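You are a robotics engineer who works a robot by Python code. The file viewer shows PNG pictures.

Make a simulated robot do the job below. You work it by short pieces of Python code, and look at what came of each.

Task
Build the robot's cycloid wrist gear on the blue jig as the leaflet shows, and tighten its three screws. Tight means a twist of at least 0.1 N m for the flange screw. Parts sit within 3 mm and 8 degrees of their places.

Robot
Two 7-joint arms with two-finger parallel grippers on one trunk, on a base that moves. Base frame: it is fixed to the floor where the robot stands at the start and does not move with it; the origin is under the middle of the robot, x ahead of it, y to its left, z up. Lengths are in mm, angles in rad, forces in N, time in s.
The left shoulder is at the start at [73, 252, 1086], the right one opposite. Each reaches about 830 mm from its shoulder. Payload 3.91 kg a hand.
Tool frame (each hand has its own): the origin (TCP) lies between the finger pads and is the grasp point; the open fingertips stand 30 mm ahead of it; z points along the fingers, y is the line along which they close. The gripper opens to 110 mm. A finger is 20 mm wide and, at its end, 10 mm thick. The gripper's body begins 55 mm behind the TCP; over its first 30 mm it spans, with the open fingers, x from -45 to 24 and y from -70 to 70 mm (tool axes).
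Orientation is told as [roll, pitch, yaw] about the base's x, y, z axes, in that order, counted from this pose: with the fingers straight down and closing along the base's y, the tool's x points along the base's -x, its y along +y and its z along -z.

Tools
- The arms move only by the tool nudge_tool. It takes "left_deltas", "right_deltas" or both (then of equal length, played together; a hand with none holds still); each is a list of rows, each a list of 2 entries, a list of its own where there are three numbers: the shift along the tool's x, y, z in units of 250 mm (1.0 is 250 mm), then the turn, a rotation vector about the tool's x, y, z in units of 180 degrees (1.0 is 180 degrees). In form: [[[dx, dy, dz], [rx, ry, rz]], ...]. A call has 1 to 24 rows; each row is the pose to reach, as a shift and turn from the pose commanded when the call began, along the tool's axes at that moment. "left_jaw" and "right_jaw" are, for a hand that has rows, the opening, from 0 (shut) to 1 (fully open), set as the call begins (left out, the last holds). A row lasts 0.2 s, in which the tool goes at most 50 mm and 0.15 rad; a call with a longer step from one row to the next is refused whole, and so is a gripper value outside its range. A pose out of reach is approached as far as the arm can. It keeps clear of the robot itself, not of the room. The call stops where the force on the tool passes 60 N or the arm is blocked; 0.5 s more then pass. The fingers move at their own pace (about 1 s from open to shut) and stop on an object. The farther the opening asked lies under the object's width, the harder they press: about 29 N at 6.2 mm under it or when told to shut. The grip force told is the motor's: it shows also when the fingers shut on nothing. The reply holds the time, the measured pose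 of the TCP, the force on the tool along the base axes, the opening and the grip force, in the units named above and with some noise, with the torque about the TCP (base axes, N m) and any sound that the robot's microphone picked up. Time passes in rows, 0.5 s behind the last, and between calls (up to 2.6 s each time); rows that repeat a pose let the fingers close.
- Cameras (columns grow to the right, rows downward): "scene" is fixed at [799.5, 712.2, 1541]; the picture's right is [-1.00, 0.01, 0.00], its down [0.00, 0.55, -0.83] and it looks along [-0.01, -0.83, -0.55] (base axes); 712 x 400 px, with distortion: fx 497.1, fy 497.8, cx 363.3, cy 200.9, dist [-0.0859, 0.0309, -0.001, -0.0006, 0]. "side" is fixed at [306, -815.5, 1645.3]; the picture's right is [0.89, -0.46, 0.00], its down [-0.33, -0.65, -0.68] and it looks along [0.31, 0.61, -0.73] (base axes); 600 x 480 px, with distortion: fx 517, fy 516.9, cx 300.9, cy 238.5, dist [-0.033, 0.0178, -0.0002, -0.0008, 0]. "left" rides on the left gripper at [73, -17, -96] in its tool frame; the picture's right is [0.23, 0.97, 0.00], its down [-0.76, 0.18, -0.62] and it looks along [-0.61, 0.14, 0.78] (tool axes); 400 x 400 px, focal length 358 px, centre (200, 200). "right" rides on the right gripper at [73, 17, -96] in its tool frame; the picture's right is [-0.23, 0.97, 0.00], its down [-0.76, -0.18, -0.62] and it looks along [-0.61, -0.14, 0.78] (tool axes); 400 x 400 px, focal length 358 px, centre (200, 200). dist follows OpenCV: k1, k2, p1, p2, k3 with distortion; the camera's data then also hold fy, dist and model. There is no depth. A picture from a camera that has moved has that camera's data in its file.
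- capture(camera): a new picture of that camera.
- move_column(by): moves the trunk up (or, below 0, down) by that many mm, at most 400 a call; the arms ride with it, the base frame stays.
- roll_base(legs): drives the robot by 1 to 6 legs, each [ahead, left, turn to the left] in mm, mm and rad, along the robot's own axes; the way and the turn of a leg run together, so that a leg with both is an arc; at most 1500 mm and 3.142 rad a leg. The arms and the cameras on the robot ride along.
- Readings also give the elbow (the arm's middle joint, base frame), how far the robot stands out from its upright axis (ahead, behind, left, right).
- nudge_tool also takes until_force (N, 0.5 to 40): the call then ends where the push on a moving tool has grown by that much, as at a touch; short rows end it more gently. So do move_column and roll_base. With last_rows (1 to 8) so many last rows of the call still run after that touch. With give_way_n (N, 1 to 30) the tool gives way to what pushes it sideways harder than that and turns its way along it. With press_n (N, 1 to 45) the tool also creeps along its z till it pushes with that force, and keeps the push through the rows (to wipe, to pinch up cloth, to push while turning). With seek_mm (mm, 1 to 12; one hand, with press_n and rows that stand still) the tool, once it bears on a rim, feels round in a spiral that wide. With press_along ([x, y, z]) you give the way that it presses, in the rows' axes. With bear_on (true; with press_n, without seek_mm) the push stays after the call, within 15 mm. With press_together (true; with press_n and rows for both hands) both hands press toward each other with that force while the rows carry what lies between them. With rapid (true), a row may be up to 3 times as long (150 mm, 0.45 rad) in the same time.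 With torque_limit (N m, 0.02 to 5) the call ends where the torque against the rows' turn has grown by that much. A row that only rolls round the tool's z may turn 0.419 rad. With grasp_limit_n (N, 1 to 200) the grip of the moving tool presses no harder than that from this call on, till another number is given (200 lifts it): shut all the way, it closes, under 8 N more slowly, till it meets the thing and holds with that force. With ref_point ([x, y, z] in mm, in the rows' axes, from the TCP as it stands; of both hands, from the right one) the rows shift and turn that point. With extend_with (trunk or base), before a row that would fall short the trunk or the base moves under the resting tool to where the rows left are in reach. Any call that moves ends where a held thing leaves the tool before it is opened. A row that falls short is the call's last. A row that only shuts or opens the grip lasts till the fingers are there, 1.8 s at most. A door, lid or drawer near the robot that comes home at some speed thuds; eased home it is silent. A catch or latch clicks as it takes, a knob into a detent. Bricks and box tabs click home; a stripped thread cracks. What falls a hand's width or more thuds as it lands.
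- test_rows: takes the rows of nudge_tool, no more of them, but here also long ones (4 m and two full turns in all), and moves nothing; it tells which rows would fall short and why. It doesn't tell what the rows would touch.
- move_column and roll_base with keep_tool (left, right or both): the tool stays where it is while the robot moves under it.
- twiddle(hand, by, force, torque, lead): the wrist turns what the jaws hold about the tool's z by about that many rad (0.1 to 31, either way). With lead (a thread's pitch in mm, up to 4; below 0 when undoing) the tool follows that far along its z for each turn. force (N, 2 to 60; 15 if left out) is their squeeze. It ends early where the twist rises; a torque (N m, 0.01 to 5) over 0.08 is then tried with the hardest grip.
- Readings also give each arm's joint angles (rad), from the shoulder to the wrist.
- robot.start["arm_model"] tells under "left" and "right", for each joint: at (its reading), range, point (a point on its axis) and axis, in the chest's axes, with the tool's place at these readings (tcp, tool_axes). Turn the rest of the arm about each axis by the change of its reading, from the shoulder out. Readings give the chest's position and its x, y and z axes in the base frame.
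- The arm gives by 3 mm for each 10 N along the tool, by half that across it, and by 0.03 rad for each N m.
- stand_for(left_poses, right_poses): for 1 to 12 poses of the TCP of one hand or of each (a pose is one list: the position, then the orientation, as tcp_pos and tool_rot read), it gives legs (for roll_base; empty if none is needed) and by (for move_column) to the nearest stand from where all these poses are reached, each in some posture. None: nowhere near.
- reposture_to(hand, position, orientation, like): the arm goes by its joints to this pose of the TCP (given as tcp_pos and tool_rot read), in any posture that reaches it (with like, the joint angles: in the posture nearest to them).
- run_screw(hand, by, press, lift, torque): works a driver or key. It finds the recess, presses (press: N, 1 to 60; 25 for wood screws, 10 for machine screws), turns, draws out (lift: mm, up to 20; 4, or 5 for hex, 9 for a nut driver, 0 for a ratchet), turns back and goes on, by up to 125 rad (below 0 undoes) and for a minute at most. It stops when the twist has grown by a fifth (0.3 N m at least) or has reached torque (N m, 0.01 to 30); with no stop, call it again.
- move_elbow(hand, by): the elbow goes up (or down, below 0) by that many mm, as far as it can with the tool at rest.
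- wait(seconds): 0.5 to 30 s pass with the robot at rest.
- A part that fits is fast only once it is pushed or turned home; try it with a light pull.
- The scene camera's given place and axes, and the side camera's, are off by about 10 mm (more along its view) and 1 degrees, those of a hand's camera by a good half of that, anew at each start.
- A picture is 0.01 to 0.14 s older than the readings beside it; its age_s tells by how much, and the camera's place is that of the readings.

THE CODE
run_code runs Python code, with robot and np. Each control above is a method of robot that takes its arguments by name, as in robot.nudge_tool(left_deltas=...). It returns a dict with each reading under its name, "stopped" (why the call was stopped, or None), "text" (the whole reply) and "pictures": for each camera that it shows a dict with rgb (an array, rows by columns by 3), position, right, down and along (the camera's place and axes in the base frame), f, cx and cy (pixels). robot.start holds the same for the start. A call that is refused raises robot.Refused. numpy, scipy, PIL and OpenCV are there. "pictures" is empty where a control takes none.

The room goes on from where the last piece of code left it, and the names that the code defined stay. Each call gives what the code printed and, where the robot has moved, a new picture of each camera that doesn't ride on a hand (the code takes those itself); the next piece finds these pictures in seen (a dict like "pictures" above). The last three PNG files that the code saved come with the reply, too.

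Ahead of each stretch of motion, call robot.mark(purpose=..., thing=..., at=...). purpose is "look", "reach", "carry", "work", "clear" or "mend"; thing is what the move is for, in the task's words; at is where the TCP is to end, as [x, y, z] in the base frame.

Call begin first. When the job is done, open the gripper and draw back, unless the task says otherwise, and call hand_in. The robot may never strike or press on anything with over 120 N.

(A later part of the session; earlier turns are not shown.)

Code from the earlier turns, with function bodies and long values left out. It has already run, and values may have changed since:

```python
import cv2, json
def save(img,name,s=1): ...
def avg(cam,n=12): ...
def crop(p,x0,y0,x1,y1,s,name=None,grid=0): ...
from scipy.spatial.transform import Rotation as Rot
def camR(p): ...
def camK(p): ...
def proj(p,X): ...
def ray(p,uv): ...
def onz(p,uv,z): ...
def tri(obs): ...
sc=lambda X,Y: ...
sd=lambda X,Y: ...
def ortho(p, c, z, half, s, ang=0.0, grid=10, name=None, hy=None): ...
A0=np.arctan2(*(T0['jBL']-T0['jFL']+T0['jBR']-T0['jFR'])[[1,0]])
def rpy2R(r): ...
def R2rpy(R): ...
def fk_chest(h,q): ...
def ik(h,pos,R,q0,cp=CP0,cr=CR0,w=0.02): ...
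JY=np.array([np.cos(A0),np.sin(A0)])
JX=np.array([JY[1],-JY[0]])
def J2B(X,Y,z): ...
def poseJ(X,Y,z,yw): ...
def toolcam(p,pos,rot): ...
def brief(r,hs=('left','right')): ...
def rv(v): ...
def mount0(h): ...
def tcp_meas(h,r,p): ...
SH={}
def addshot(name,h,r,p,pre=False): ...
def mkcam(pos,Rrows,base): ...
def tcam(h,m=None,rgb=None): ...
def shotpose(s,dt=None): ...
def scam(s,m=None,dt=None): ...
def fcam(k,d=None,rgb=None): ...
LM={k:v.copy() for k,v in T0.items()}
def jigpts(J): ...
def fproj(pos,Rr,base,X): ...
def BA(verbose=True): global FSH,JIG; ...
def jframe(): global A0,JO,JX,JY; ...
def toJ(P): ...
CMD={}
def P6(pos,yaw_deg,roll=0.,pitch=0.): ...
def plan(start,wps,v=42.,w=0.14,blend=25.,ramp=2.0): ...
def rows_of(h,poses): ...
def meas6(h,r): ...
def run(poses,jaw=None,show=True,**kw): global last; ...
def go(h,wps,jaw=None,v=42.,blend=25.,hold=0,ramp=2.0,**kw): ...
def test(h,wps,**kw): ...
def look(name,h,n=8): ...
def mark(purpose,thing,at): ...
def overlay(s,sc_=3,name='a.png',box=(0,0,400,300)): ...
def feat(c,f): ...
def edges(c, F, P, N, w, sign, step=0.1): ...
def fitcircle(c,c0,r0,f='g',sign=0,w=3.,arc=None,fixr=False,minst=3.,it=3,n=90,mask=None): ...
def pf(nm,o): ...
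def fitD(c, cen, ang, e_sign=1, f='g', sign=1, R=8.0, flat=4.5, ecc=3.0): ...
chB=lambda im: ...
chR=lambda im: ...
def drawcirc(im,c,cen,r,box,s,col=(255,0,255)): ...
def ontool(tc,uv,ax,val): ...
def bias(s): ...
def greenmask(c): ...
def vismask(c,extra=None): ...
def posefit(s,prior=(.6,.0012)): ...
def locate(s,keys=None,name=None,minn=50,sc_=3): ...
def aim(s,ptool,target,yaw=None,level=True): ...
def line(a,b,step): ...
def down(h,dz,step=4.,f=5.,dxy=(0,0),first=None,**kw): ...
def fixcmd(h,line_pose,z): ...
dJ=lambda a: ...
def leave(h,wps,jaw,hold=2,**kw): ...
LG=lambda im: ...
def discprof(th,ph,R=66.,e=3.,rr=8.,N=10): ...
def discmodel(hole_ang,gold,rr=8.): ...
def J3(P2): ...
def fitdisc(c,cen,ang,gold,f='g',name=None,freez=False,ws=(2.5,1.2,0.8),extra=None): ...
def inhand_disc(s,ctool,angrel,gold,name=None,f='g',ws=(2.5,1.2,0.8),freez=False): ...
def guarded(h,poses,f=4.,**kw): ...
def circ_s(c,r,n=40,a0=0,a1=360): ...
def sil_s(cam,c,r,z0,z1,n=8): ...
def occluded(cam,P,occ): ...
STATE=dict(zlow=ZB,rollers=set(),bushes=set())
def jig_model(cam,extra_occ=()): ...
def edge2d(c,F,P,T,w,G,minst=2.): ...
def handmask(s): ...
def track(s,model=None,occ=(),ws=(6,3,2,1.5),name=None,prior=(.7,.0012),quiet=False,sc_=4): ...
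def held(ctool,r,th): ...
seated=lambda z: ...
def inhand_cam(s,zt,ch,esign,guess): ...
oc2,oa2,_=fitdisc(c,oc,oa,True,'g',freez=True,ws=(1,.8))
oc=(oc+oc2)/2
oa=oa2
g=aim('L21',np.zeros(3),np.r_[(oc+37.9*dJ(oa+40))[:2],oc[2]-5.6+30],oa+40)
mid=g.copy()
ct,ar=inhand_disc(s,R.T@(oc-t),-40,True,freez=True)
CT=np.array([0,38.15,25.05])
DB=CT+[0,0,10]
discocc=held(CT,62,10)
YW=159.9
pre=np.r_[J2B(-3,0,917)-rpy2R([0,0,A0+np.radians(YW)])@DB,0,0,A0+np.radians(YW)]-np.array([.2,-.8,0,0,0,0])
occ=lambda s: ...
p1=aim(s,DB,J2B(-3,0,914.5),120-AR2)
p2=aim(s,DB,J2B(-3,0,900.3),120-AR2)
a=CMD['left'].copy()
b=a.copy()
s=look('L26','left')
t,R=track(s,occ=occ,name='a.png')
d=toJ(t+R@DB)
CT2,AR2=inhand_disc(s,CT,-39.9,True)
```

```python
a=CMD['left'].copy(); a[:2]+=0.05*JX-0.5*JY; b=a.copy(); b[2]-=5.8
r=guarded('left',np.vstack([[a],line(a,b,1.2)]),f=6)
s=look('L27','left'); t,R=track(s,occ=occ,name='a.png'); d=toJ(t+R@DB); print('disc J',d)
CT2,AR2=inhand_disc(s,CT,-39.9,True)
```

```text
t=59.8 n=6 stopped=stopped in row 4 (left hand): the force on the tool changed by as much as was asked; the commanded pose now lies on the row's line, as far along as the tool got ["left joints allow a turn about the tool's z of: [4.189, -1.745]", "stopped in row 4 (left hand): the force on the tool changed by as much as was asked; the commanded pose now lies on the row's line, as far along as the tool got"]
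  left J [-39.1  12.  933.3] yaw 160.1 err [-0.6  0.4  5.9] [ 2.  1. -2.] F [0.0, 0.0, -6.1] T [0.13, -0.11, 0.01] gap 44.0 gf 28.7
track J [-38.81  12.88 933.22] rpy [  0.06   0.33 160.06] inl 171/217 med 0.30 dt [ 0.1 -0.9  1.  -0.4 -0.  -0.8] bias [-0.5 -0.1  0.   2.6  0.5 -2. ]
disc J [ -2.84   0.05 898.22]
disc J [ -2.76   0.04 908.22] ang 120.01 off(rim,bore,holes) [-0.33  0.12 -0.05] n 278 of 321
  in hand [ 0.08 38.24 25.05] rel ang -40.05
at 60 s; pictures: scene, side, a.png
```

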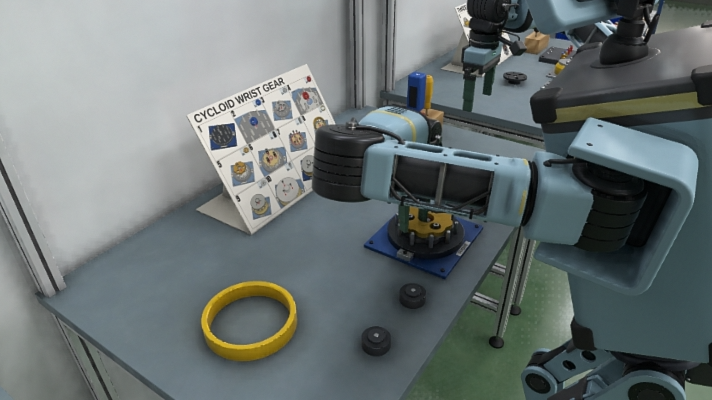

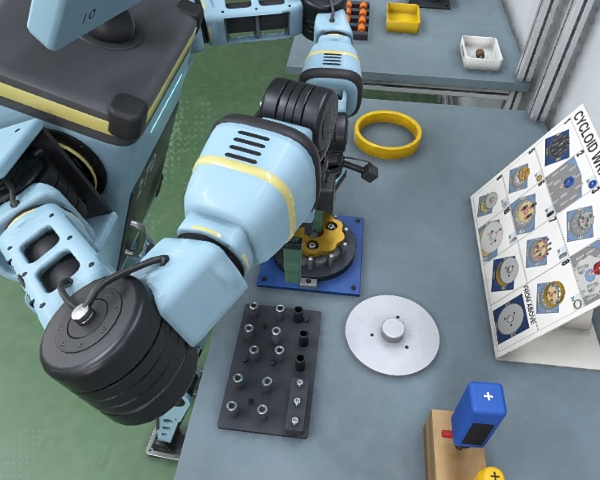

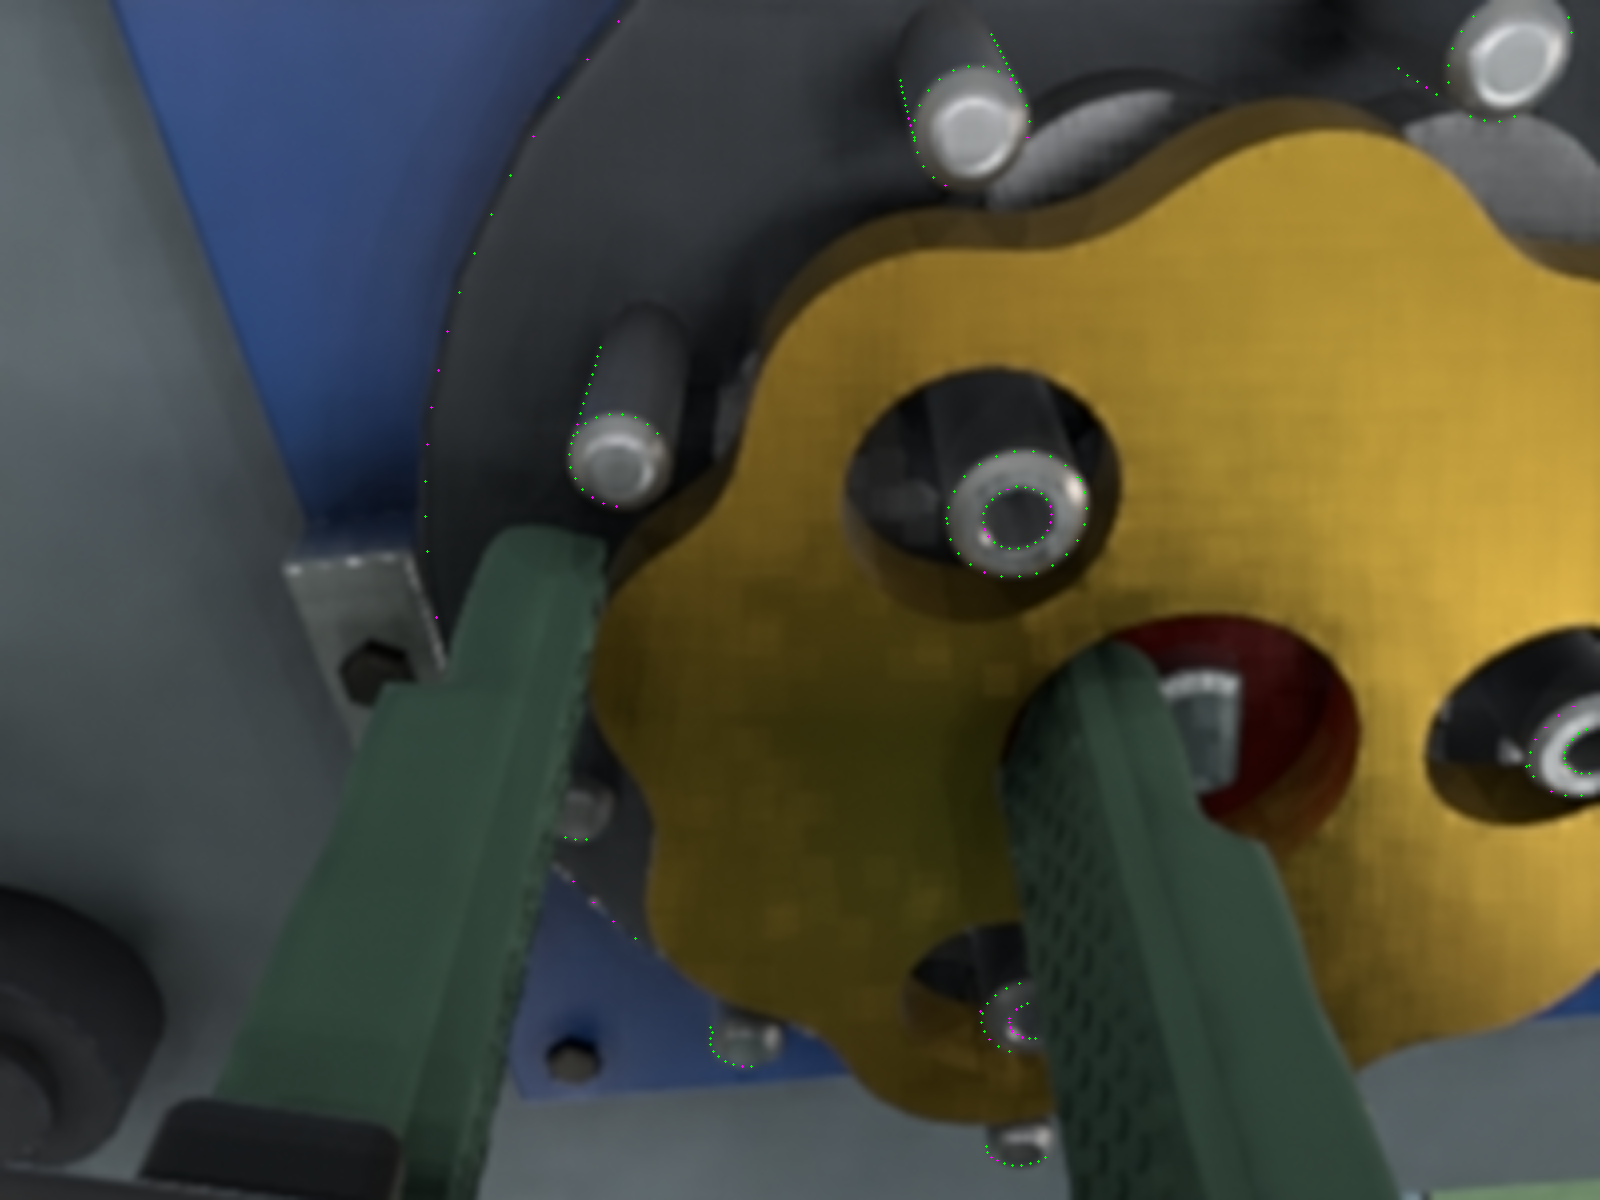

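```python
ims=[]
for k in('L25','L27'):
    s=SH[k]; c=scam(s); t,R=shotpose(s); box=(245,145,350,225)
    q=dict(c); q['rgb']=255*(np.clip(s['rgb'],0,255)/160).clip(0,1)**0.6
    a=crop(q,*box,8); b=a.copy()
    drawcirc(b,c,t+R@[.07,38.24,25.05],18.15,box,8,(0,255,0)); drawcirc(b,c,t+R@[.07,38.24,35.05],18.15,box,8,(0,255,255))
    drawcirc(b,c,J2B(-3,0,897.5),17.9,box,8,(255,0,255)); drawcirc(b,c,J2B(0,0,903),7.9,box,8,(255,255,0))
    uv=(proj(c,np.array([J2B(5,-6.1,903),J2B(5,6.1,903)]))+.5-box[:2])*8; cv2.line(b,tuple(uv[0].astype(int)),tuple(uv[1].astype(int)),(255,255,0),1)
    fp=np.array([t+R@[x,y,30] for x,y in((10,22),(10,32),(-10,32),(-10,22))]); uv=(proj(c,fp)+.5-box[:2])*8; cv2.polylines(b,[uv.astype(np.int32)],True,(255,255,255),1)
    ims.append(np.hstack([a,b])); print(k,[toJ(p).round(1) for p in fp])
save(np.vstack(ims),'a.png')
c=scam('L20'); o=fitcircle(c,J2B(-3,0,897.7),18,chR,0,w=1.5,minst=1.,arc=[(-55,55),(120,240)]); pf('red placed',o)
Dd=fitD(c,J2B(3,0,903),0,1,'g',-1,R=7.8,flat=5); print(toJ(Dd['hc']),Dd)
cen,ang,off=fitdisc(c,J2B(3,0,887),0,False,'g',freez=True)
```

```text
L25 [array([-14.2,  14.5, 904.5]), array([ -4.8,  11.1, 904.4]), array([-11.6,  -7.7, 904.4]), array([-21. ,  -4.3, 904.4])]
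L27 [array([-14.6,  14.9, 903.3]), array([ -5.2,  11.5, 903.3]), array([-12. ,  -7.3, 903.2]), array([-21.4,  -3.9, 903.2])]
red placed J [ -2.63  -0.32 897.7 ] r 17.94 med 0.01 n 49 uv [200.1 186.9]
[  0.21  -0.21 903.  ] {'hc': array([ 653.48, -197.47,  903.  ]), 'R': np.float64(7.992184033495068), 'flat': np.float64(4.8800000000000034), 'ang': np.float64(0.9754588258389981), 'med': 0.001362704982613927}
disc J [  2.82  -0.25 886.97] ang -0.01 off(rim,bore,holes) [-0.45 -0.05 -0.07] n 307 of 329
at 60 s; pictures: a.png
```

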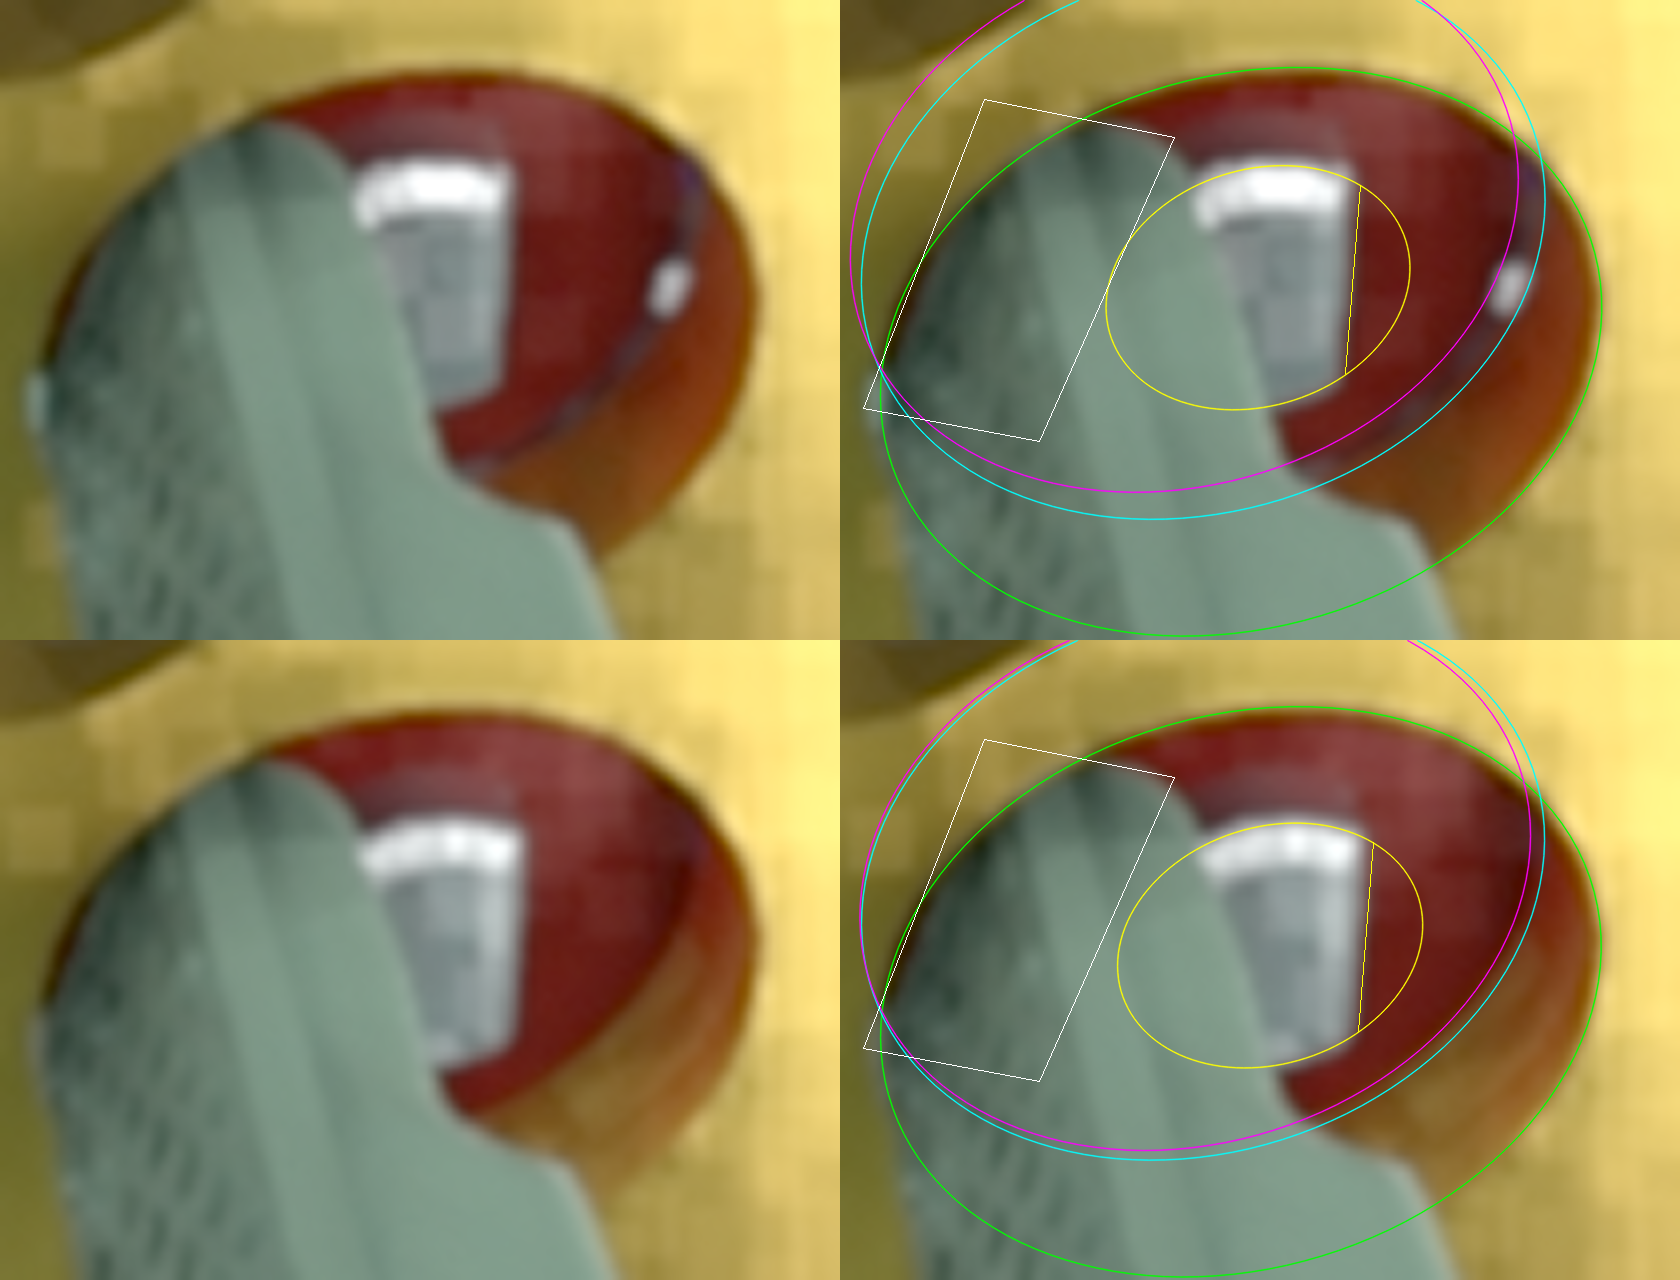

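```python
mark('work','gold disc',CMD['left'][:3]-[0,0,5])
r=run({'left':[CMD['left']]*3},press_n=6,seek_mm=1.5)
s=look('L28','left'); t,R=track(s,occ=occ,name='a.png'); d=toJ(t+R@DB); print('disc J',d)
CT2,AR2=inhand_disc(s,CT,-39.9,True,freez=True)
```

```text
t=65.4 n=3 stopped=stopped in row 3 (left hand): it sank and bears again, or is held from two sides; the commanded pose is now the measured one ['left_mean force: [-0.15, 0.4, -1.93]', 'right_mean force: [0.19, -0.1, -0.15]', "left joints allow a turn about the tool's z of: [4.189, -1.745]", 'the left tool went since the first touch: [1.4, 0.3, -5.1]', 'stopped in row 3 (left hand): it sank and bears again, or is held from two sides; the commanded pose is now the measured one']
  left J [-40.1  13.6 927.1] yaw 158.6 err [ 0.9  0.6 -6.1] [  0.  -5. -27.] F [-0.9, -0.5, -5.9] T [0.15, -0.19, 0.02] gap 44.0 gf 28.9
track J [-39.02  13.98 928.06] rpy [ -0.01   0.04 158.63] inl 199/262 med 0.28 dt [-0.5 -1.1  0.9 -0.5  0.   0.2] bias [-0.3 -1.1  1.   0.8  0.7 -0.2]
disc J [ -3.49   0.1  893.  ]
disc J [ -3.55   0.67 903.78] ang 118.62 off(rim,bore,holes) [-0.53  0.16 -0.05] n 274 of 320
  in hand [ 0.51 37.88 24.27] rel ang -40.01
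at 65 s; pictures: scene, side, a.png
```

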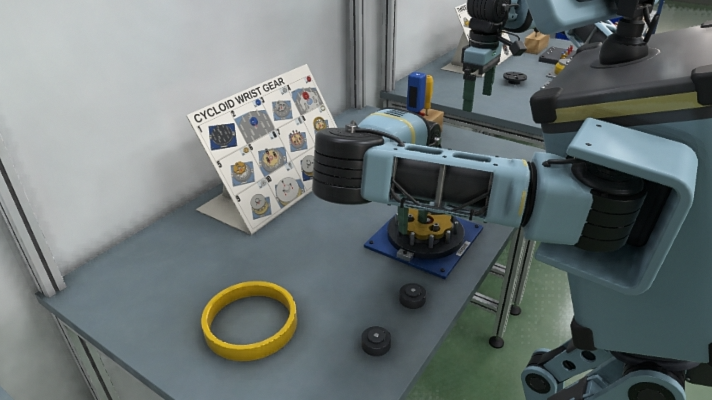

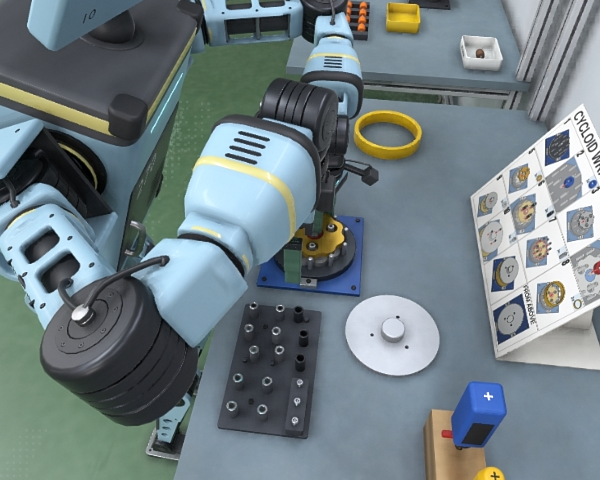

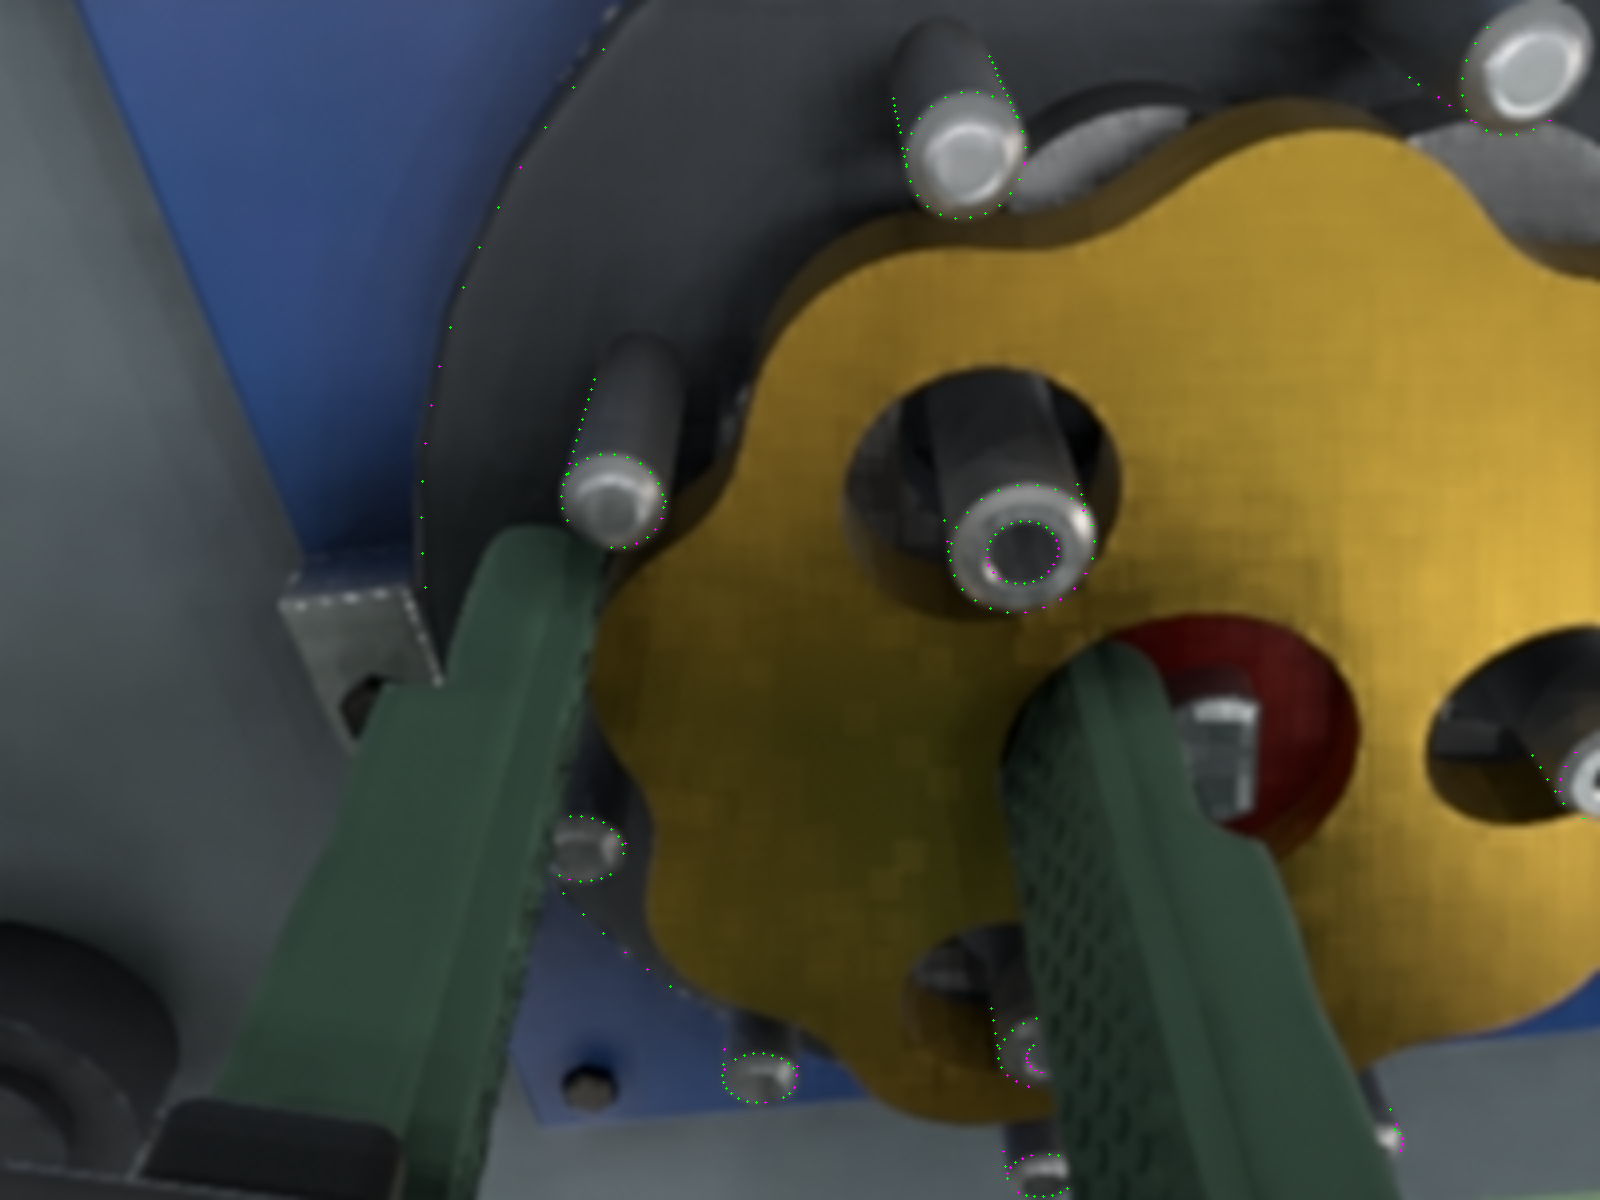

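```python
def rot_about(p,c,deg):
    q=p.copy(); Rz=Rot.from_euler('z',np.radians(deg)).as_matrix(); q[:3]=c+Rz@(p[:3]-c); q[5]+=np.radians(deg); return q
t,R=shotpose(s); CMD['left']=np.r_[t,R2rpy(R)]; CMD['left'][5]+=2*np.pi*np.round((A0+np.radians(158.6)-CMD['left'][5])/(2*np.pi))
a=rot_about(CMD['left'],t+R@DB,1.3); a[2]+=0.2
r=run({'left':line(CMD['left'],a,.5)})
s=look('L29','left'); t,R=track(s,occ=occ); d=toJ(t+R@DB); print('disc J',d)
CT2,AR2=inhand_disc(s,CT,-40,True)
```

```text
t=66.0 n=2 stopped=None ["left joints allow a turn about the tool's z of: [4.189, -1.745]"]
  left J [-39.5  14.  928.1] yaw 160.0 err [ 0.8 -0.3 -0.2] [2. 6. 2.] F [0.0, -0.1, -7.0] T [0.2, -0.22, -0.01] gap 44.0 gf 29.2
track J [-39.1   13.27 928.93] rpy [  0.11   0.4  159.94] inl 202/253 med 0.26 dt [-0.  -0.2  0.9 -0.6 -0.1 -0.7] bias [-0.  -0.2  0.7  2.1  6.2  0.1]
disc J [ -3.11   0.39 893.96]
disc J [ -3.04   0.32 903.96] ang 119.83 off(rim,bore,holes) [-0.25  0.08 -0.  ] n 271 of 318
  in hand [ 0.03 38.26 25.05] rel ang -40.11
at 66 s; pictures: scene, side
```

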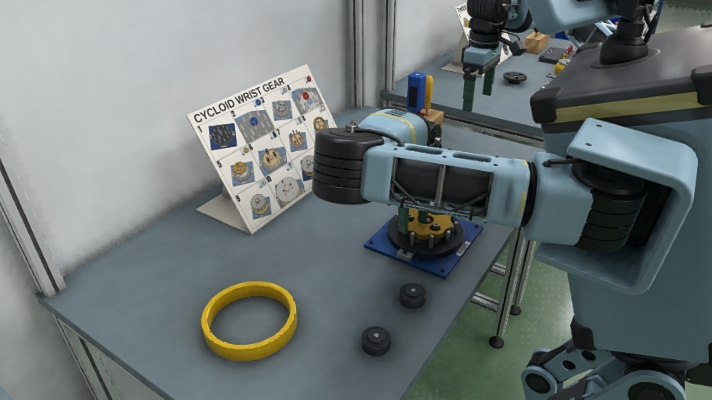

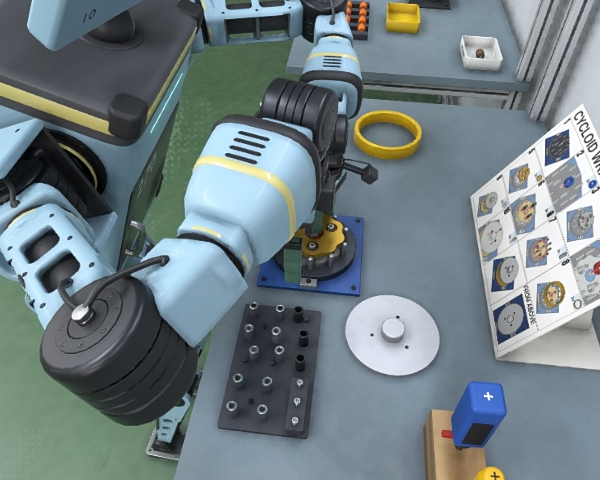

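```python
a=CMD['left'].copy(); a[:2]+=0.3*dJ(160)[:2]; a[2]-=0.6
mark('clear','gold disc',a)
r=run({'left':[a,a]},{'left':47.5})
s=look('L30','left'); STATE['zlow']=897.5
t,R=track(s,occ=seated(897.5))
cen,ang,off=fitdisc(scam(s),J2B(-3,0,897.5),120,True,'g','b.png',freez=True)
```

```text
t=66.8 n=2 stopped=None ["left joints allow a turn about the tool's z of: [4.189, -1.745]"]
  left J [-39.8  13.2 928.4] yaw 159.9 err [0.1 0.2 0.7] [ 2.  6. -0.] F [0.9, 1.1, 0.7] T [0.01, 0.01, -0.02] gap 46.8 gf 0.1
track J [-39.5   13.55 928.26] rpy [  0.1    0.34 159.88] inl 234/301 med 0.28 dt [-0.  -0.3  0.5 -0.4  0.2 -0.4] bias [ 0.2 -0.2  0.6  1.9  5.2 -0.9]
disc J [ -3.2    0.45 897.85] ang 119.47 off(rim,bore,holes) [-0.46  0.08 -0.05] n 267 of 337
at 67 s; pictures: scene, side, b.png
```

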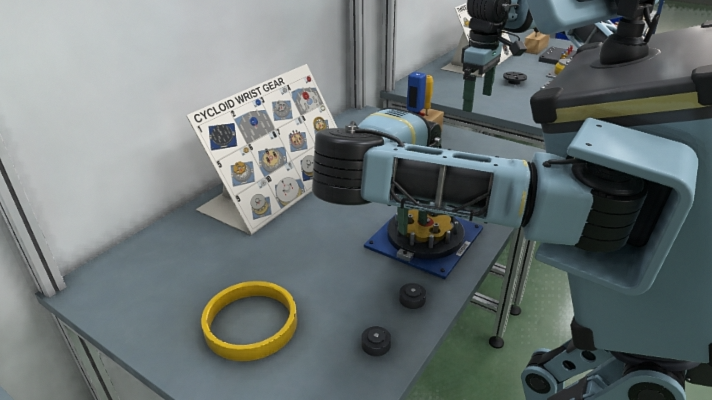

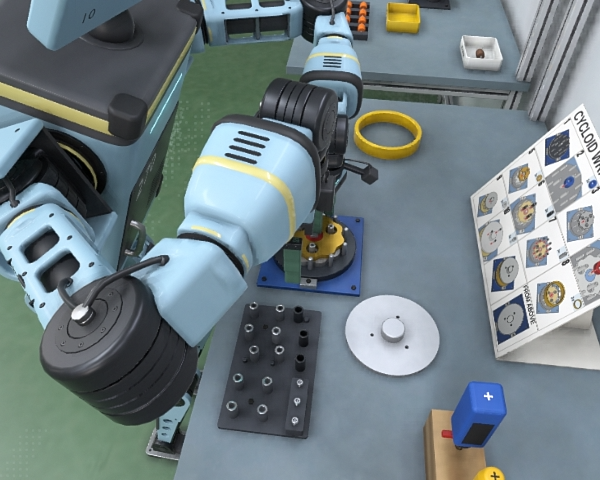

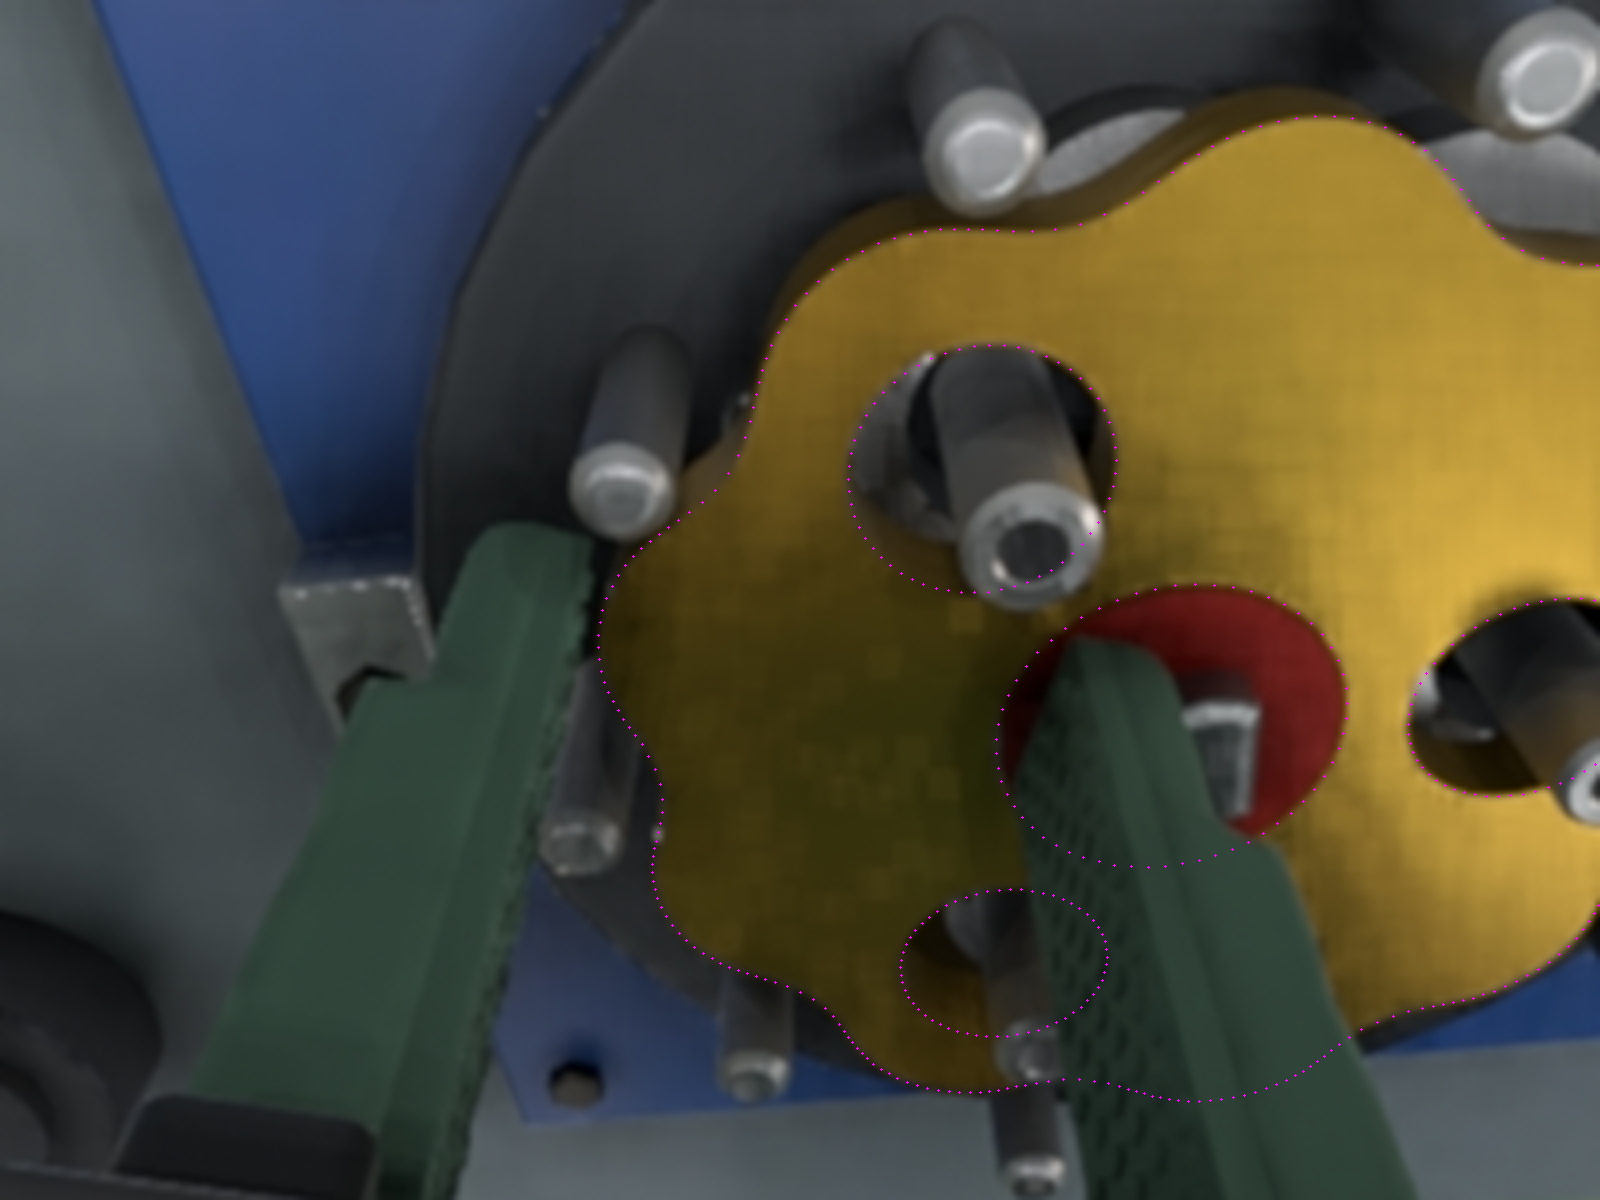

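```python
LG_cen=(cen.copy(),ang)
for k in('scene','side'):
    c=fcam(k)
    for z in(876,880,884,888):
        o=fitcircle(c,J2B(-410,149,z),85.5,'y',-1,w=7,arc=[(-20,110)] if k=='scene' else [(100,260)],it=4); o2=fitcircle(c,J2B(-410,149,z),75,chR,1,w=5,it=4)
        pf('%s out %d'%(k,z),o); pf('%s in  %d'%(k,z),o2)
for k in LM:
    if k[0] in 'rbs' and len(k)==2: print(k,toJ(LM[k]).round(1),end='; ')
c=scam('R2'); print()
for k in('b1','b2'):
    pf(k,fitcircle(c,LM[k],9,'g',-1,w=1.5,minst=1)); pf(k,fitcircle(c,LM[k],6.3,'g',1,w=1.5,minst=1))
c=scam('R0')
for k in('r0','r2','r3'):
    pf(k,fitcircle(c,LM[k],8,'g',-1,w=1.5,minst=1)); pf(k,fitcircle(c,LM[k],4.7,'g',1,w=1.5,minst=1))
im=crop(fcam('scene'),190,270,310,370,8); im2=crop(fcam('side'),345,100,435,170,8)
for im_,k,box in((im,'scene',(190,270)),(im2,'side',(345,100))):
    for z,col in((851,(255,0,255)),(881,(0,255,0))):
        for rr in(75,85.5): drawcirc(im_,fcam(k),J2B(-410,149,z),rr,np.array(box),8,col)
save(im,'a.png'); save(im2,'b.png')
```

```text
scene out 876 J [-408.29  153.43  876.  ] r 85.25 med 0.09 n 32 uv [248.4 312.1]
scene in  876 J [-409.01  152.15  876.  ] r 74.99 med 0.21 n 71 uv [248.6 312.6]
scene out 880 J [-410.84  150.28  880.  ] r 84.71 med 0.07 n 33 uv [248.4 312.1]
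scene in  880 J [-411.58  148.97  880.  ] r 74.53 med 0.19 n 71 uv [248.6 312.6]
scene out 884 J [-413.45  147.01  884.  ] r 84.25 med 0.09 n 32 uv [248.4 312.1]
scene in  884 J [-414.14  145.79  884.  ] r 74.09 med 0.19 n 76 uv [248.6 312.6]
scene out 888 J [-415.82  144.04  888.  ] r 83.55 med 0.07 n 32 uv [248.4 312. ]
scene in  888 J [-416.69  142.59  888.  ] r 73.64 med 0.21 n 73 uv [248.7 312.6]
side out 876 J [-418.33  149.67  876.  ] r 85.48 med 0.06 n 40 uv [387.7 129. ]
side in  876 J [-417.19  149.37  876.  ] r 74.76 med 0.20 n 75 uv [387.5 129.2]
side out 880 J [-414.85  149.3   880.  ] r 84.20 med 0.06 n 40 uv [387.7 128.4]
side in  880 J [-412.05  148.76  880.  ] r 74.39 med 0.19 n 75 uv [387.5 129.1]
side out 884 J [-409.25  148.8   884.  ] r 83.69 med 0.07 n 40 uv [387.7 128.4]
side in  884 J [-406.37  148.19  884.  ] r 74.02 med 0.20 n 76 uv [387.5 129. ]
side out 888 J [-405.92  148.47  888.  ] r 82.24 med 0.08 n 40 uv [387.8 127.8]
side in  888 J [-401.2   147.45  888.  ] r 73.60 med 0.18 n 73 uv [387.4 128.9]
sh [ -1.6   0.1 902.9]; r0 [173.8 -90.8 886.9]; r1 [173.5 -42.6 886.9]; r2 [221.5 -90.6 886.9]; r3 [221.4 -42.8 886.9]; r4 [262.4 -74.1 886.9]; r5 [258.  -31.4 886.9]; r6 [317.4 -90.2 886.9]; r7 [317.1 -42.4 886.9]; r8 [365.4 -90.2 886.9]; r9 [364.7 -42.6 886.8]; b0 [173.2 -10.5 886.8]; b1 [221.1   4.8 886.9]; b2 [268.9   4.8 886.9]; s0 [310.9   9.  883.4]; s1 [342.9   9.  883.3]; s2 [375.    9.2 883.3]; 
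b1 J [221.21   5.06 886.85] r 8.49 med 0.09 n 90 uv [190.3  26.4]
b1 J [221.26   5.15 886.85] r 6.18 med 0.09 n 90 uv [190.3  26.5]
b2 J [269.24   5.18 886.86] r 8.55 med 0.10 n 90 uv [138.5  39. ]
b2 J [269.25   5.25 886.86] r 6.08 med 0.02 n 90 uv [138.5  39.1]
r0 J [173.56 -90.17 886.88] r 7.96 med 0.10 n 80 uv [128.5 133.5]
r0 J [173.57 -90.05 886.88] r 4.40 med 0.06 n 90 uv [128.5 133.6]
r2 J [221.45 -90.11 886.89] r 7.95 med 0.10 n 83 uv [ 83.5 118.8]
r2 J [221.63 -90.26 886.89] r 4.37 med 0.09 n 88 uv [ 83.4 118.6]
r3 J [221.44 -42.62 886.88] r 8.24 med 0.10 n 82 uv [ 76.6 155.2]
r3 J [221.64 -42.6  886.88] r 4.35 med 0.09 n 84 uv [ 76.4 155.1]
at 67 s; pictures: a.png, b.png
```

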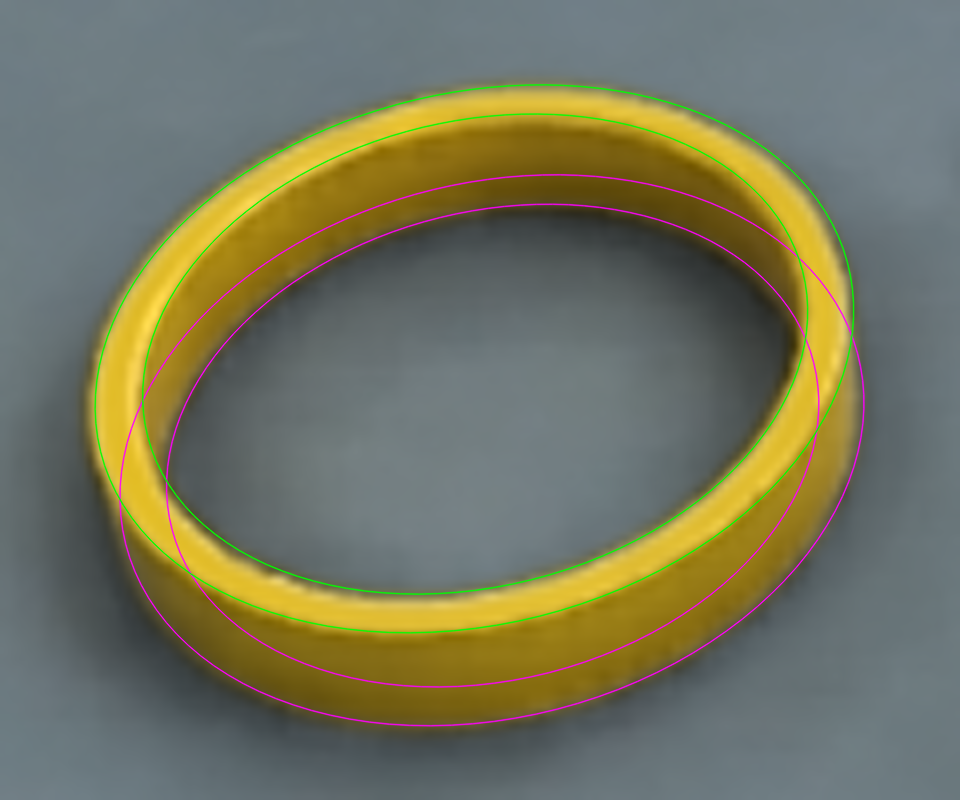

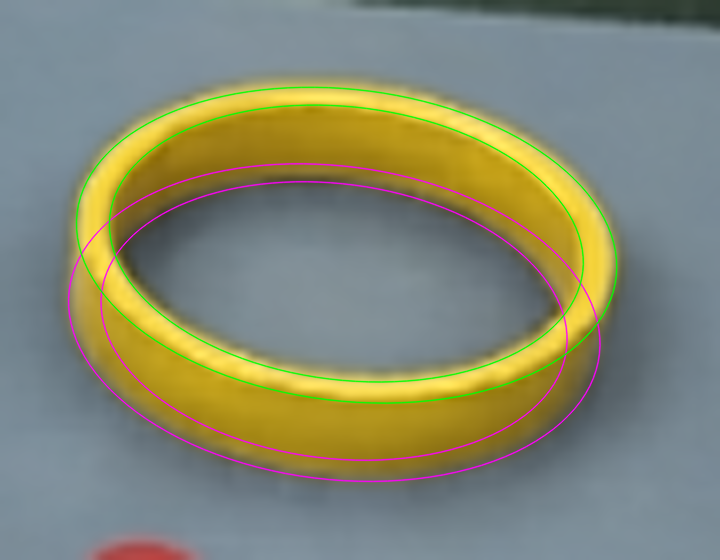

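```python
RING=J2B(-411.7,148.9,880.6)
a=CMD['left'].copy(); a[:2]+=0.4*dJ(160)[:2]; up=a.copy(); up[2]=962
preL=P6(J2B(-411.7,148.9-79.5,935),90); over=preL.copy(); over[2]=960; over[:2]+=50*JX
pl=np.vstack([[a],plan(a,[up,over,preL],blend=18)])
preR=P6(np.r_[LM['b0'][:2],935],0); midR=preR.copy(); midR[2]=990
pr=plan(CMD['right'],[midR,preR],v=26,blend=30); print(len(pl),len(pr))
pr=np.vstack([[CMD['right']]*max(0,len(pl)-len(pr)),pr])
mark('reach','first black bush',np.r_[preR[:2],909])
r=run({'left':pl,'right':pr},{'right':32})
s=look('R3','right'); s2=look('L31','left'); overlay(s,4,'a.png'); overlay(s2,3,'b.png');
```

```text
14 10
t=70.9 n=14 stopped=None ["left joints allow a turn about the tool's z of: [1.92, -4.014]", "right joints allow a turn about the tool's z of: [4.712, -1.222]"]
  left J [-412.4   68.5  934.9] yaw 90.0 err [-0.4  1.1 -0.1] [-4. -2.  0.] F [-0.3, 0.2, 0.1] T [-0.02, 0.0, -0.02] gap 47.3 gf 0.0
  right J [173.2 -12.  935.1] yaw 0.0 err [-1.3  0.8  0.1] [ 0. -2.  1.] F [0.0, -0.5, -0.3] T [0.0, 0.02, 0.0] gap 31.7 gf 0.1
at 71 s; pictures: scene, side, a.png, b.png
```

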